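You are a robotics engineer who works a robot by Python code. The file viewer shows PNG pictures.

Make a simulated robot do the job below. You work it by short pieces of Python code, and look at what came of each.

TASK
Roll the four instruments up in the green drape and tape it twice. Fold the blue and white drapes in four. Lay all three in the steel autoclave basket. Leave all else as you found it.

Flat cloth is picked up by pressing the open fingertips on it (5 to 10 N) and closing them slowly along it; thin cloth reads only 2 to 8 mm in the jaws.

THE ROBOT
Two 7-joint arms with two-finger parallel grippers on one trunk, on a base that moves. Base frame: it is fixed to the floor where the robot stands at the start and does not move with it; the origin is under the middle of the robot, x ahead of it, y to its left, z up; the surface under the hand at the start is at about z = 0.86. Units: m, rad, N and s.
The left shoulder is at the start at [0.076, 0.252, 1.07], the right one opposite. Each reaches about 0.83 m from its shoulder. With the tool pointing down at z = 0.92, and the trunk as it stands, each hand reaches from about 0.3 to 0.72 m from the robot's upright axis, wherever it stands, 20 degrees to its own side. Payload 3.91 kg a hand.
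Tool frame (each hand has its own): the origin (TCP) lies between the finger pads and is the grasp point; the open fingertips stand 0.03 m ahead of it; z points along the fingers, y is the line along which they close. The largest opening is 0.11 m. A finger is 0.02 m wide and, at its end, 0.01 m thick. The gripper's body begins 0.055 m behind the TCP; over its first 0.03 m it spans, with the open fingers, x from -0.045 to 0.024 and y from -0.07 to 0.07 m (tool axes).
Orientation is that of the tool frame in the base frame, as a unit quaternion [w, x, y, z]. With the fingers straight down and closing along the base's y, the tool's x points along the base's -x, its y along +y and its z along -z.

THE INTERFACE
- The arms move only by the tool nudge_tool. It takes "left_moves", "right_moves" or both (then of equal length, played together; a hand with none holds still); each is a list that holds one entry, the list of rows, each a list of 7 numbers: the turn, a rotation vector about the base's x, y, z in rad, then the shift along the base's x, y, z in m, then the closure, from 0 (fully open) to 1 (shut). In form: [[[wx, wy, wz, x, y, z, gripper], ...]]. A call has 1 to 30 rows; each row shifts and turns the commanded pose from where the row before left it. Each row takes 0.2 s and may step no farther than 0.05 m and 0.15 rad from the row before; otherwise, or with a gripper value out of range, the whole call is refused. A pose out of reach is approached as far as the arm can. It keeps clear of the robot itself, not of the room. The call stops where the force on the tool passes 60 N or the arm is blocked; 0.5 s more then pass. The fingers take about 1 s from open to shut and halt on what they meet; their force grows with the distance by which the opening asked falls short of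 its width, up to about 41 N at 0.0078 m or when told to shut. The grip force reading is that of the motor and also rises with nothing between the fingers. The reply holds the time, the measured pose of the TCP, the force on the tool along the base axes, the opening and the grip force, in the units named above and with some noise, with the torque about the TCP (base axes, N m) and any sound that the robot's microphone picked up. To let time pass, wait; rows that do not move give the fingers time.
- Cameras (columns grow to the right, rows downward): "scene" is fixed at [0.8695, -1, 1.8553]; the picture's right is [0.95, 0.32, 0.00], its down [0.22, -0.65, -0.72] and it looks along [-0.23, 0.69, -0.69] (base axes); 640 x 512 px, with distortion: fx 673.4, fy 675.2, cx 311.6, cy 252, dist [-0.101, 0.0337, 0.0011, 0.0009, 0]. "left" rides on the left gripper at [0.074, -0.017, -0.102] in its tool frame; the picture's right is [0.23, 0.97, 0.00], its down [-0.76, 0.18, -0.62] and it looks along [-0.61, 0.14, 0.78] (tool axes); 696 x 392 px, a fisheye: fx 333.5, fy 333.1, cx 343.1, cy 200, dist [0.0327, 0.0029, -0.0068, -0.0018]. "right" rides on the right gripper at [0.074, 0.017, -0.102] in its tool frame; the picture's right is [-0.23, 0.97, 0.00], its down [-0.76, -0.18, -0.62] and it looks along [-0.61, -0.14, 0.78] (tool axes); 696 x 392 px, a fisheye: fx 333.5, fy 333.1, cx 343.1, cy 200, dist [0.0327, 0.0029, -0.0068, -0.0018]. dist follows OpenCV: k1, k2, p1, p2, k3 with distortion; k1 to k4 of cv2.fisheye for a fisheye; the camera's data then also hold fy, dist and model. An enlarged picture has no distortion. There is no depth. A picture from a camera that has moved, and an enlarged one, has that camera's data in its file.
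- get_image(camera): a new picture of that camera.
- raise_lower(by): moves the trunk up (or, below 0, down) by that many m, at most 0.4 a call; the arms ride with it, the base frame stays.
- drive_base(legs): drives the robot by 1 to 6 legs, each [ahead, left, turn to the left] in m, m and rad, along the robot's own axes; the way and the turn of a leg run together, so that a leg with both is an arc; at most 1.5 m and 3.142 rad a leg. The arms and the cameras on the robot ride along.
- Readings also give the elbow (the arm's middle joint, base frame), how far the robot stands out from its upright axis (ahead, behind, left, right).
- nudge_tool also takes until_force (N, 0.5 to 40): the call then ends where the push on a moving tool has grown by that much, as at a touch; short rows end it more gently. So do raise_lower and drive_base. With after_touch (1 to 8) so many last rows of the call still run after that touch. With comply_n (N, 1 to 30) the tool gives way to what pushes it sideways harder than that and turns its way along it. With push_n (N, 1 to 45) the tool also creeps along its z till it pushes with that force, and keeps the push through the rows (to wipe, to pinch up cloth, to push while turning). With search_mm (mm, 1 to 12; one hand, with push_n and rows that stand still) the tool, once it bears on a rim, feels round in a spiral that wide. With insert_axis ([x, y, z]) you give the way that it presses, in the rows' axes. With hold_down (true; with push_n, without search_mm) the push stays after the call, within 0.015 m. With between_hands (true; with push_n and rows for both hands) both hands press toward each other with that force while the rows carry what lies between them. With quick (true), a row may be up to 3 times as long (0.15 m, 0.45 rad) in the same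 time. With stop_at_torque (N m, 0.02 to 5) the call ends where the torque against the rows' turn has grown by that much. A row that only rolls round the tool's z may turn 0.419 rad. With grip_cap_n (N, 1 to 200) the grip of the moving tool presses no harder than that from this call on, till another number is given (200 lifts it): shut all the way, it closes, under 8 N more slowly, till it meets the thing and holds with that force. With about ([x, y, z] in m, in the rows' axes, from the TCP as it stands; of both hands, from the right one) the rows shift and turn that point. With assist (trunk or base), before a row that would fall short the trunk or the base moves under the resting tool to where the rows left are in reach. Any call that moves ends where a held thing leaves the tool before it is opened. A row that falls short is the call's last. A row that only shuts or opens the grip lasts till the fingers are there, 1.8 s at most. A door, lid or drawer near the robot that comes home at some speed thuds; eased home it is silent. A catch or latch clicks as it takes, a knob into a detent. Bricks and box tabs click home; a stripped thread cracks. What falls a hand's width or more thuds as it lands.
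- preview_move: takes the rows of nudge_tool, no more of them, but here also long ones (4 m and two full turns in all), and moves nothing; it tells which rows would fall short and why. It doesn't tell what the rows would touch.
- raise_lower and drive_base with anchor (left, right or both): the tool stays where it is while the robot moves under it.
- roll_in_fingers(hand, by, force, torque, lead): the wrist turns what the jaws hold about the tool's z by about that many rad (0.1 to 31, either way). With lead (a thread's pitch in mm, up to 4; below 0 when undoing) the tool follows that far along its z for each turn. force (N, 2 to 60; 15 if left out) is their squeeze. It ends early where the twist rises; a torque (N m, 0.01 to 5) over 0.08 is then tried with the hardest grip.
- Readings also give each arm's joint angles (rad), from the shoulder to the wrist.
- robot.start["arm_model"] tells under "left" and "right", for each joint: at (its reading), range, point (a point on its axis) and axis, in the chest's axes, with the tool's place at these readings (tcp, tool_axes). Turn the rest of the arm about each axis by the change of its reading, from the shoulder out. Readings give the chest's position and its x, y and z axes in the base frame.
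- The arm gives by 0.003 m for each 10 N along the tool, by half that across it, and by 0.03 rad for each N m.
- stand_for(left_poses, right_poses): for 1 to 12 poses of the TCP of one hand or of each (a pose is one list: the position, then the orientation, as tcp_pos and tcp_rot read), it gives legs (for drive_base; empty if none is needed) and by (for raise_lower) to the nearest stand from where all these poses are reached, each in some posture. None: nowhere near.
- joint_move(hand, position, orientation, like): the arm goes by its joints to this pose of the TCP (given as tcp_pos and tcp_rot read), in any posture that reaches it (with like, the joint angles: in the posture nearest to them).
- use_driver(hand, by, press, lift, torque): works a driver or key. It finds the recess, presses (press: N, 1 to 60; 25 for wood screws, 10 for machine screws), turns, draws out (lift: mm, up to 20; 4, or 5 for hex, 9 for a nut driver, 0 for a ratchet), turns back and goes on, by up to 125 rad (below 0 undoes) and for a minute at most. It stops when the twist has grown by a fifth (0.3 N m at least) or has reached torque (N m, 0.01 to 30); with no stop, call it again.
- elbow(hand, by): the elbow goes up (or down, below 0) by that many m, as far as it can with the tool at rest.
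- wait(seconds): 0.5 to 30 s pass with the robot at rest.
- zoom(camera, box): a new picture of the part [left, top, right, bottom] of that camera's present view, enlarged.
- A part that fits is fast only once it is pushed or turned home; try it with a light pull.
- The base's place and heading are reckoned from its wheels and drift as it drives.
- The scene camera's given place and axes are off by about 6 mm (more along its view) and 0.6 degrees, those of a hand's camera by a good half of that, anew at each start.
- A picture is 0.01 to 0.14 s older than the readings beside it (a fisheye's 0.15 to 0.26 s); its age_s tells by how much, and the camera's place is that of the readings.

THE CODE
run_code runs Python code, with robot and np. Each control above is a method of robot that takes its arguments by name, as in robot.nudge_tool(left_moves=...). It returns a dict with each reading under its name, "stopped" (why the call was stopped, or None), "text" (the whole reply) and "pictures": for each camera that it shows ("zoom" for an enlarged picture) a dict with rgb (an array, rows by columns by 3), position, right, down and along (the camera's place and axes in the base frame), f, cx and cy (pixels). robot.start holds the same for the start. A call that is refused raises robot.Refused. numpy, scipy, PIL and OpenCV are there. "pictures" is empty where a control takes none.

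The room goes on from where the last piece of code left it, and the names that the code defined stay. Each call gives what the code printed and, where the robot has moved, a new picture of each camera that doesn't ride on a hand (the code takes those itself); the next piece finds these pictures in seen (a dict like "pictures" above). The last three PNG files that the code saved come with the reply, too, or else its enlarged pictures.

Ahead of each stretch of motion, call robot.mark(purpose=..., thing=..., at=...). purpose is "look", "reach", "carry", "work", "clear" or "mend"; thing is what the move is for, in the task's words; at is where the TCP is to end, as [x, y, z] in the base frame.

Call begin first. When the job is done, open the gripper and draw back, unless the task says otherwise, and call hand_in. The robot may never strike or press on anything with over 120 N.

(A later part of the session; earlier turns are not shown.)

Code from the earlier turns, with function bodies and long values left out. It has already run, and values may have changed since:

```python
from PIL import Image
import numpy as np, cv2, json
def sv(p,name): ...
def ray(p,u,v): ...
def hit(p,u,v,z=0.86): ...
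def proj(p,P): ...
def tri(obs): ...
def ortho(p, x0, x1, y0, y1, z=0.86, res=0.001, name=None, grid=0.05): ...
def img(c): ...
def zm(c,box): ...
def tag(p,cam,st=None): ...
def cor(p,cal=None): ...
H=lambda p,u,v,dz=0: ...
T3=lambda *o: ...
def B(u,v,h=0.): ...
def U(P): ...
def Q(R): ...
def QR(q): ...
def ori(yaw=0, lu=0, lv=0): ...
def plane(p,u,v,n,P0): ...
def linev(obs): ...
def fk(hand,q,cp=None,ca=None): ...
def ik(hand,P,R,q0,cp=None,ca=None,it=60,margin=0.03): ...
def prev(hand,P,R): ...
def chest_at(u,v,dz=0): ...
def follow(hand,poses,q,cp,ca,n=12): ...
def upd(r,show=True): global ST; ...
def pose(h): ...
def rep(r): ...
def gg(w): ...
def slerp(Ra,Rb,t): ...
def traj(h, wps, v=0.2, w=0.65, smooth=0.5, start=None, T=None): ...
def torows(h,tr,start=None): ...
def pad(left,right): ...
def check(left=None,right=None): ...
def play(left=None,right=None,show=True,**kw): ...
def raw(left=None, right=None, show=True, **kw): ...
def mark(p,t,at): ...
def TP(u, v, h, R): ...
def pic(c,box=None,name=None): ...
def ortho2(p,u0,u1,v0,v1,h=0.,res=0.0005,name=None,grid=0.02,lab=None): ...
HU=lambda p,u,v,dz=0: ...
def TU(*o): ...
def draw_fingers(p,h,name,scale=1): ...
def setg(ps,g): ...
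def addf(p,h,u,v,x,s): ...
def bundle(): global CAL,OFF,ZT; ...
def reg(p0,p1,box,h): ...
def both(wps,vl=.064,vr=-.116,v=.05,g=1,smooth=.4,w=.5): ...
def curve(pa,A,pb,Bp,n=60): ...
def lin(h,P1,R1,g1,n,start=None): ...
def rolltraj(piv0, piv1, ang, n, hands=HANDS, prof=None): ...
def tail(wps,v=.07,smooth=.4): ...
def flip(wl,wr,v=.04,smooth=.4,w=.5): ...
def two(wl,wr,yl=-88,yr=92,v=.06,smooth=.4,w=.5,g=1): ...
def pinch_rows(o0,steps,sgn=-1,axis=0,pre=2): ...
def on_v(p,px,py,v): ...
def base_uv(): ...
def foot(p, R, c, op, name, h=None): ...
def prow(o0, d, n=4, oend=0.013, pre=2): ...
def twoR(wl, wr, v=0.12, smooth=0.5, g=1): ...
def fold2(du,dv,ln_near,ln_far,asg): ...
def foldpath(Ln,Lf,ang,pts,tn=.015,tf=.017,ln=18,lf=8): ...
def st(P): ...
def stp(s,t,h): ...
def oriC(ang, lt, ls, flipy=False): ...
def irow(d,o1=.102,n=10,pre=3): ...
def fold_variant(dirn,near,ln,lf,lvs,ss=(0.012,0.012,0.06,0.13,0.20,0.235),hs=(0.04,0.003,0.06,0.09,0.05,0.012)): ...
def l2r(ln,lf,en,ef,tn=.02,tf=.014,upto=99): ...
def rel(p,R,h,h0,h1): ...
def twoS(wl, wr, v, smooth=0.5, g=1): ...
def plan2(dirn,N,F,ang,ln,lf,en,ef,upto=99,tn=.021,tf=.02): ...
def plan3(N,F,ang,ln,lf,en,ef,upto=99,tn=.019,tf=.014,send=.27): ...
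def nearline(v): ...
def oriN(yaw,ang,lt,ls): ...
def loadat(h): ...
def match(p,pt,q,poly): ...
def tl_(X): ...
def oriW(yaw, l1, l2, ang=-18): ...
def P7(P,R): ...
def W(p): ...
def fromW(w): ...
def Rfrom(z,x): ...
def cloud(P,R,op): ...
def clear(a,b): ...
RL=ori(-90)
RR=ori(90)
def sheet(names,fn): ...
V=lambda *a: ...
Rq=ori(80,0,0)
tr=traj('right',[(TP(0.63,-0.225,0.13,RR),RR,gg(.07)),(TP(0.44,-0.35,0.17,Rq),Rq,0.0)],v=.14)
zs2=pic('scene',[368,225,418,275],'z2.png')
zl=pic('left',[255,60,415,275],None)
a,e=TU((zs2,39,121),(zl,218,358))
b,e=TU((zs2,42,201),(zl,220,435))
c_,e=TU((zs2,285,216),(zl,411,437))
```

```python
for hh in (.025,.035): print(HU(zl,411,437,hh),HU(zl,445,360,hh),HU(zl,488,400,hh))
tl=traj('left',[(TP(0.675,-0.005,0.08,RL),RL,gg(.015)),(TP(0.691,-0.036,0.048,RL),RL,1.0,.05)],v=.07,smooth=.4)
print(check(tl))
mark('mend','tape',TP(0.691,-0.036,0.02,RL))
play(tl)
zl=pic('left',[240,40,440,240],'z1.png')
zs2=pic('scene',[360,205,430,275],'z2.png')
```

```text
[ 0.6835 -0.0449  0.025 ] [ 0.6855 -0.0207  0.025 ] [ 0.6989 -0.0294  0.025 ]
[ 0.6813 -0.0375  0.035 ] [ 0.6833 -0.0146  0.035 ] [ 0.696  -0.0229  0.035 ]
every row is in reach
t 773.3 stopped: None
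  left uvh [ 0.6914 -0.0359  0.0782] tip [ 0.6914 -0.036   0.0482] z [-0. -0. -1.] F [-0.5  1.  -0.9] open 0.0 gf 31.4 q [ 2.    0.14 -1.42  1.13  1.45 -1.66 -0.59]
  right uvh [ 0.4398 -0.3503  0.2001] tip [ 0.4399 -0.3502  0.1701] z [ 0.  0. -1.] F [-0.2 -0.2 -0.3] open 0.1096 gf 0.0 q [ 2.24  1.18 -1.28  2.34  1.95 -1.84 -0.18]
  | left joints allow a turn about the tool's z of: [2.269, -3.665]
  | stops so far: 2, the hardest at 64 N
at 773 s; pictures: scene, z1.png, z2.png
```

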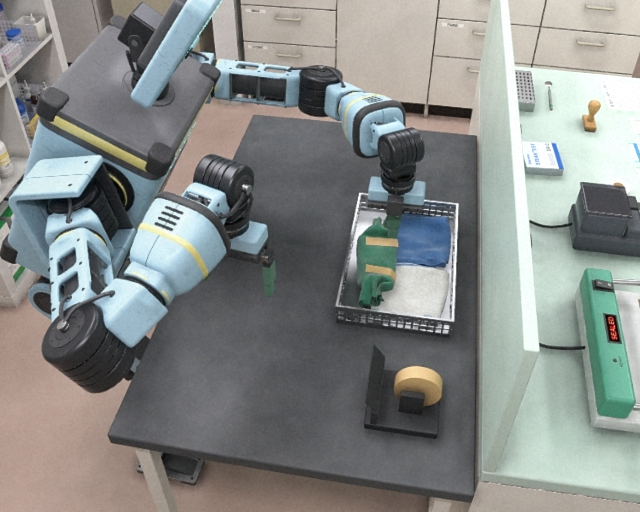

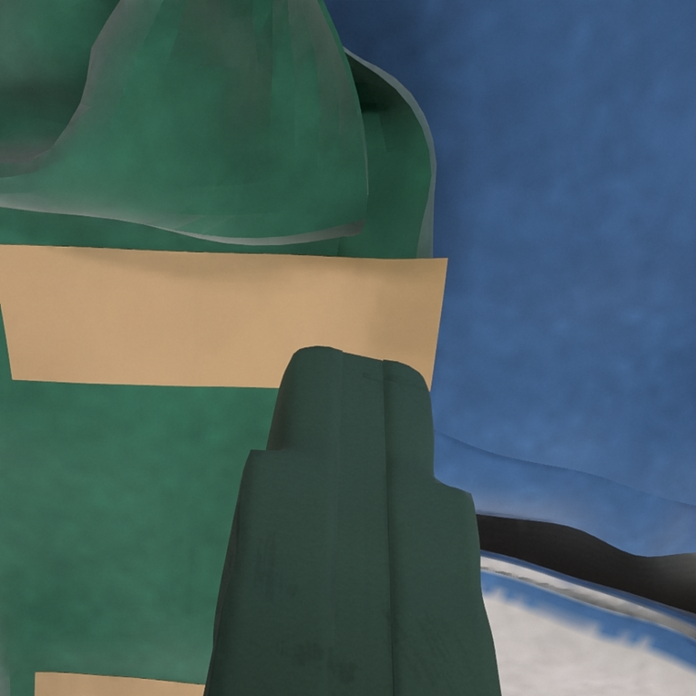

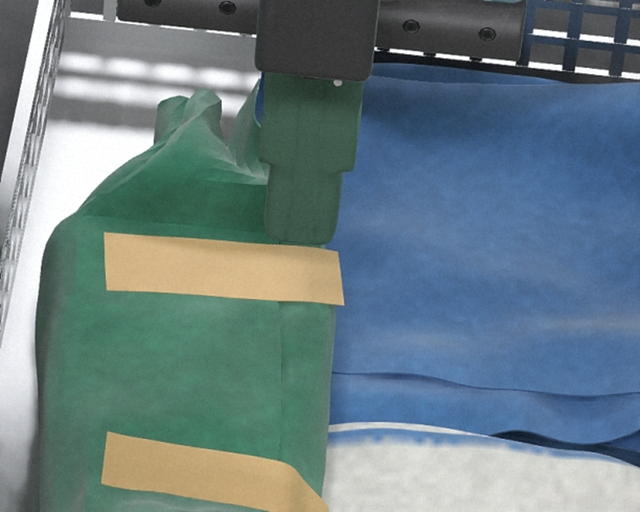

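```python
print(HU(zl,447,258,.028),HU(zl,430,390,.028),HU(zl,340,252,.028))
mark('work','tape',TP(0.692,-0.036,0.018,RL))
raw([[0,0,0,0.0005,0,-.006,1.0]]*2+[[0,0,0,0,0,-.003,1.0]]*10,until_force=6)
zl=pic('left',[240,40,440,240],'z1.png')
zs2=pic('scene',[360,205,430,275],'z2.png')
```

```text
[ 0.7022 -0.0184  0.028 ] [ 0.7057 -0.0404  0.028 ] [ 0.6865 -0.0212  0.028 ]
t 775.8 stopped: stopped in row 9 (left hand): the force on the tool changed by as much as was asked; the commanded pose now lies on the row's line, as far along as the tool got
  left uvh [ 0.6921 -0.0356  0.0536] tip [ 0.692  -0.0357  0.0236] z [-0. -0. -1.] F [-0.3  1.2  0.5] open 0.0 gf 32.2 q [ 1.95  0.14 -1.43  1.12  1.42 -1.63 -0.6 ]
  right uvh [ 0.4394 -0.3502  0.2001] tip [ 0.4395 -0.3502  0.1701] z [ 0.  0. -1.] F [-0.2 -0.3 -0.2] open 0.1096 gf 0.2 q [ 2.24  1.18 -1.28  2.34  1.95 -1.84 -0.18]
  | left joints allow a turn about the tool's z of: [2.269, -3.665]
  | stops so far: 2, the hardest at 64 N
  | stopped in row 9 (left hand): the force on the tool changed by as much as was asked; the commanded pose now lies on the row's line, as far along as the tool got
at 776 s; pictures: scene, z1.png, z2.png
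```

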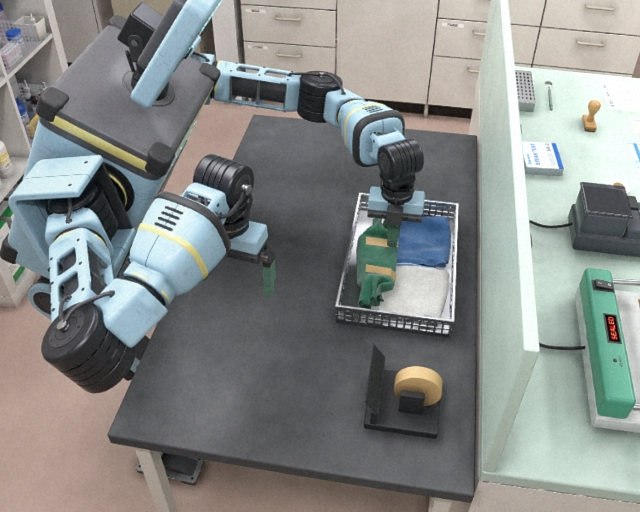

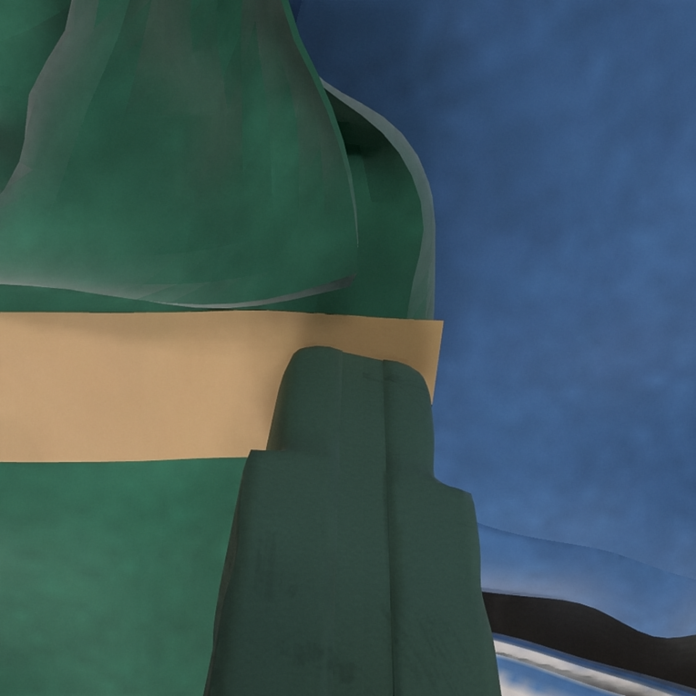

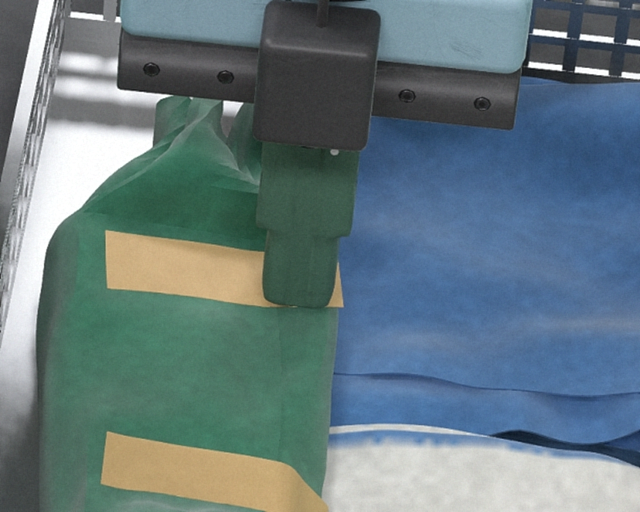

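```python
raw([[0,0,0,0,0,0,1.0]]*6,push_n=9)
raw([[0,0,0,0.001,0.001,.008,1.0],[0,0,0,0.007,0.002,.001,1.0],[0,0,0,0.002,0,-.002,1.0]],show=False)
raw([[0,0,0,0,0,-.002,1.0]]*7,until_force=5)
zl=pic('left',[240,40,440,240],'z1.png')
zs2=pic('scene',[360,205,430,275],'z2.png')
```

```text
t 777.1 stopped: None
  left uvh [ 0.6922 -0.0358  0.0524] tip [ 0.6922 -0.036   0.0224] z [ 0.   -0.01 -1.  ] F [-0.4  2.2  8.9] open 0.0 gf 31.5 q [ 1.95  0.14 -1.43  1.12  1.42 -1.63 -0.6 ]
  right uvh [ 0.439  -0.3501  0.2002] tip [ 0.4391 -0.3501  0.1702] z [ 0.  0. -1.] F [-0.2 -0.3 -0.2] open 0.1096 gf 0.1 q [ 2.24  1.18 -1.28  2.34  1.95 -1.84 -0.18]
  | left joints allow a turn about the tool's z of: [2.269, -3.665]
  | stops so far: 2, the hardest at 64 N
t 779.5 stopped: stopped in row 4 (left hand): the force on the tool changed by as much as was asked; the commanded pose now lies on the row's line, as far along as the tool got
  left uvh [ 0.7026 -0.0327  0.0529] tip [ 0.7026 -0.0328  0.0229] z [-0. -0. -1.] F [-0.4  1.3  0.5] open 0.0 gf 31.0 q [ 1.95  0.12 -1.42  1.06  1.41 -1.63 -0.65]
  right uvh [ 0.4396 -0.3502  0.2001] tip [ 0.4397 -0.3502  0.1701] z [ 0.  0. -1.] F [-0.5 -0.3 -0.2] open 0.1096 gf 0.0 q [ 2.24  1.18 -1.27  2.34  1.95 -1.84 -0.18]
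  | left joints allow a turn about the tool's z of: [2.269, -3.665]
  | stops so far: 2, the hardest at 64 N
  | stopped in row 4 (left hand): the force on the tool changed by as much as was asked; the commanded pose now lies on the row's line, as far along as the tool got
at 780 s; pictures: scene, z1.png, z2.png
```

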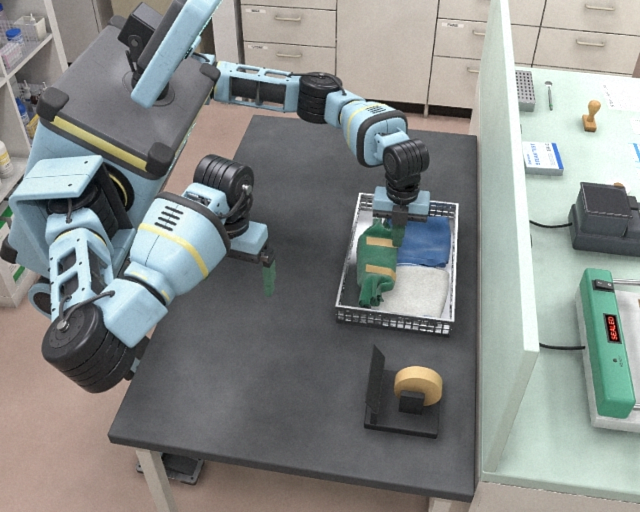

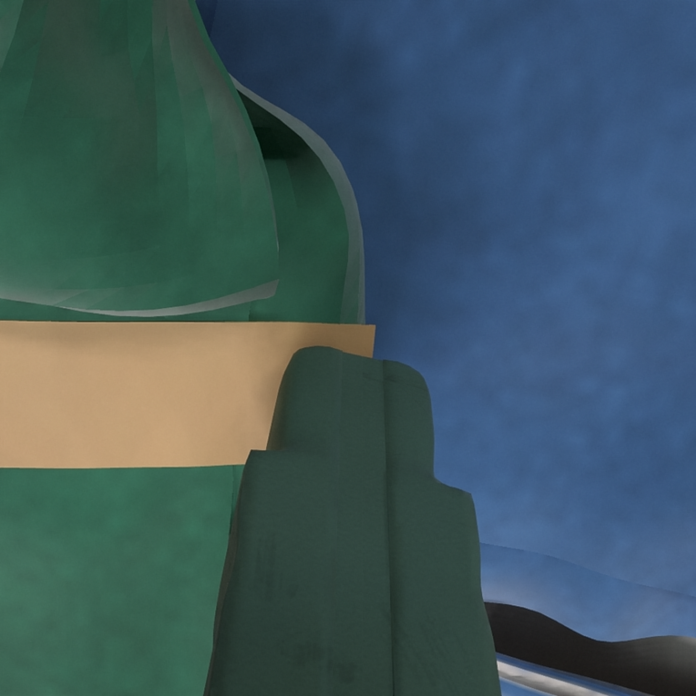

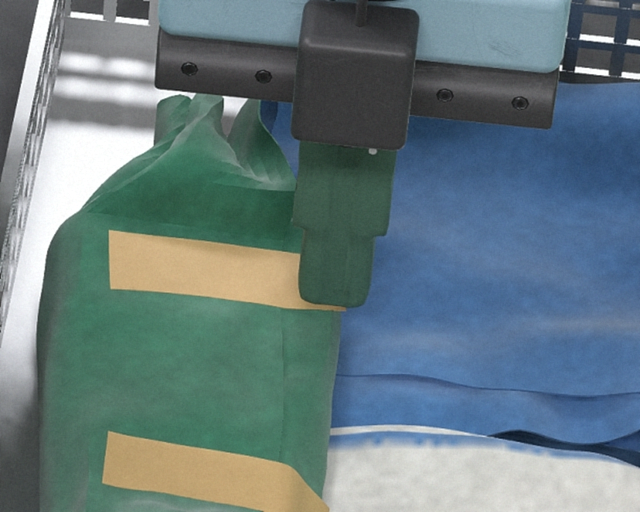

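```python
raw([[0,0,0,0,0,0,1.0]]*6,push_n=9)
tl=traj('left',[(TP(0.702,-0.033,0.075,RL),RL,1.0,.07),(TP(0.64,0.02,0.135,RL),RL,gg(.04),.14),(TP(0.46,0.18,0.17,ori(-80)),ori(-80),0.0,.16)],v=.14)
print(check(tl))
mark('clear','green roll',tl[-1][0])
play(tl)
zs=pic('scene',[320,180,475,345],'z1.png')
zs2=pic('scene',[345,222,415,292],'z2.png')
zs3=pic('scene',[340,335,460,445],'z3.png')
```

```text
t 780.9 stopped: None
  left uvh [ 0.7027 -0.0326  0.0525] tip [ 0.7027 -0.0328  0.0225] z [-0.   -0.01 -1.  ] F [-0.2  1.9  8.7] open 0.0 gf 31.7 q [ 1.95  0.12 -1.42  1.06  1.41 -1.63 -0.65]
  right uvh [ 0.4391 -0.3502  0.2002] tip [ 0.4392 -0.3501  0.1702] z [ 0.  0. -1.] F [-0.4 -0.2 -0.2] open 0.1096 gf 0.1 q [ 2.24  1.18 -1.28  2.34  1.95 -1.84 -0.18]
  | left joints allow a turn about the tool's z of: [2.269, -3.665]
  | stops so far: 2, the hardest at 64 N
every row is in reach
t 784.9 stopped: None
  left uvh [0.4583 0.1799 0.1947] tip [0.4584 0.18   0.1647] z [ 0.  0. -1.] F [-0.2  0.9 -0.9] open 0.1082 gf 0.0 q [ 2.21  1.03 -1.28  2.29  1.9  -1.83 -0.1 ]
  right uvh [ 0.4398 -0.3503  0.2001] tip [ 0.4399 -0.3502  0.1701] z [ 0.  0. -1.] F [-0.4 -0.4 -0.3] open 0.1096 gf 0.1 q [ 2.24  1.18 -1.28  2.34  1.95 -1.84 -0.18]
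  | left joints allow a turn about the tool's z of: [2.967, -3.142]
  | stops so far: 2, the hardest at 64 N
at 785 s; pictures: scene, z1.png, z2.png, z3.png
```

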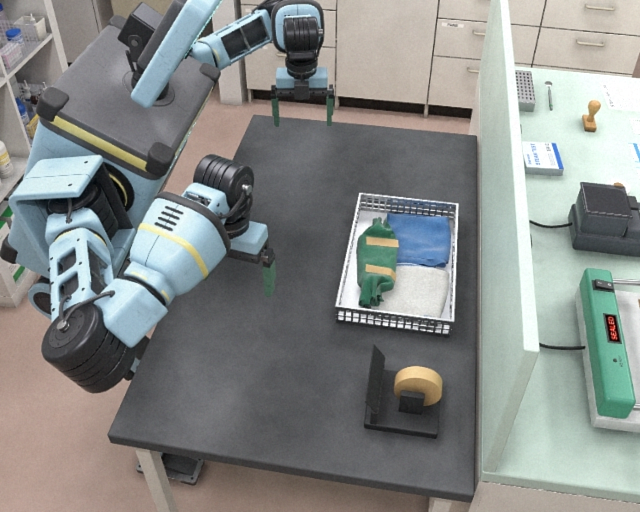

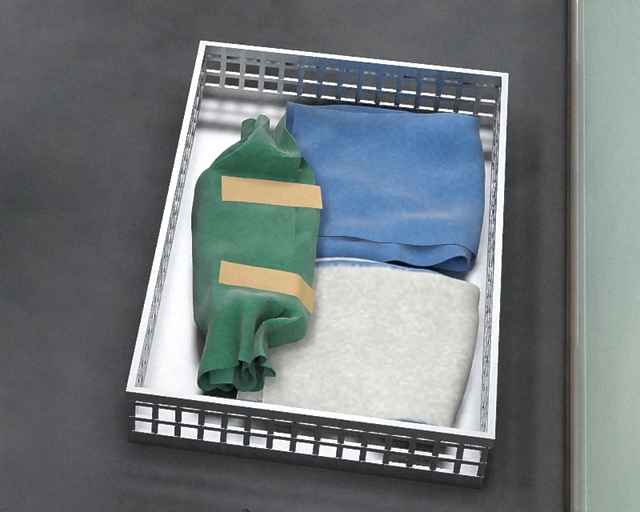

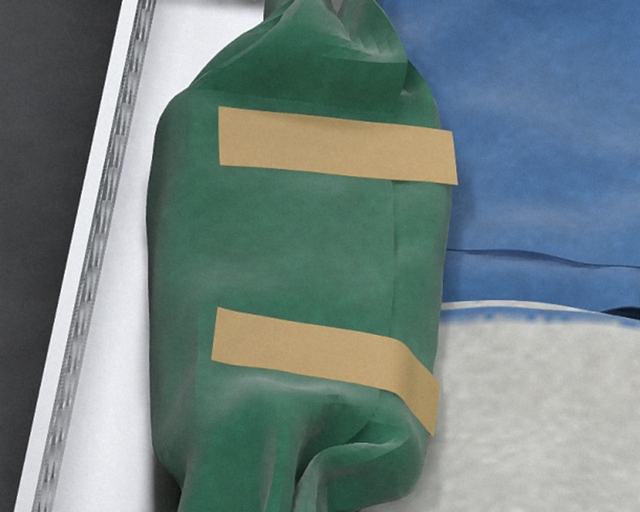

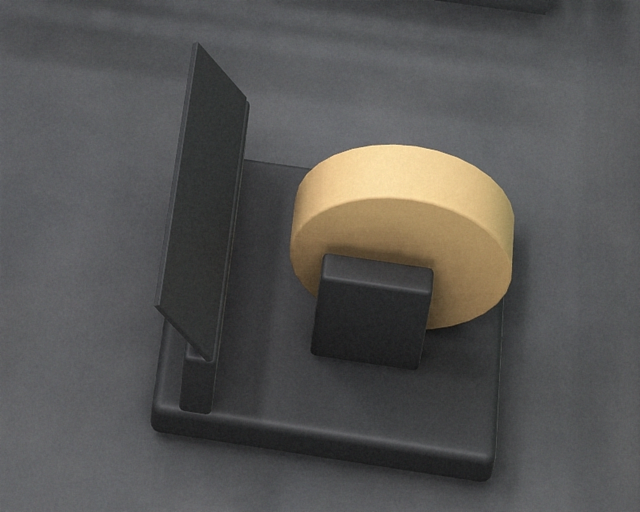

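```python
a=np.asarray(robot.start['pictures']['scene']['rgb']).astype(np.uint8); b=np.asarray(pic('scene')['rgb']).astype(np.uint8)
Image.fromarray(np.hstack([a,b])).save('cmp.png')
d=np.abs(cv2.GaussianBlur(a,(0,0),1).astype(int)-cv2.GaussianBlur(b,(0,0),1).astype(int)).max(2)
Image.fromarray(np.clip(d*4,0,255).astype(np.uint8)).save('d.png')
```

```text
at 785 s; pictures: cmp.png, d.png
```

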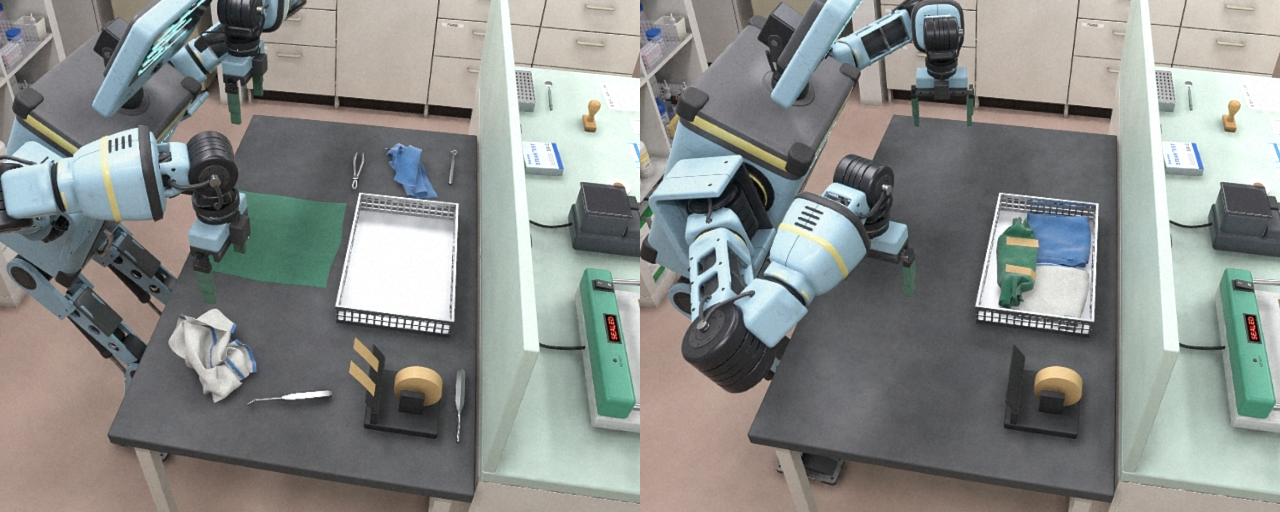

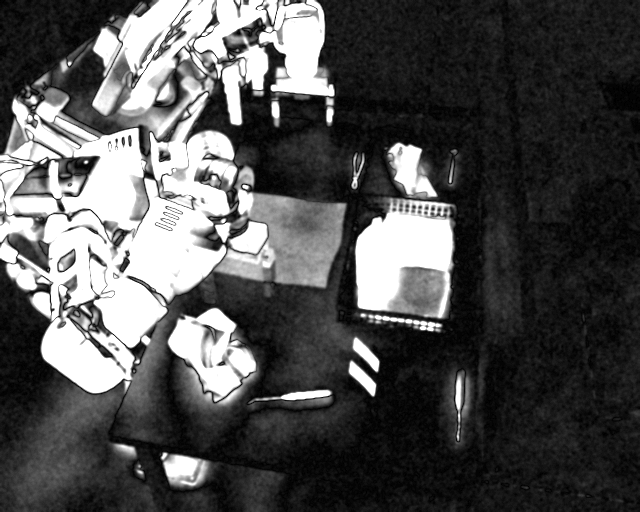

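Request:
hand_in()

```text
Handed in.
```

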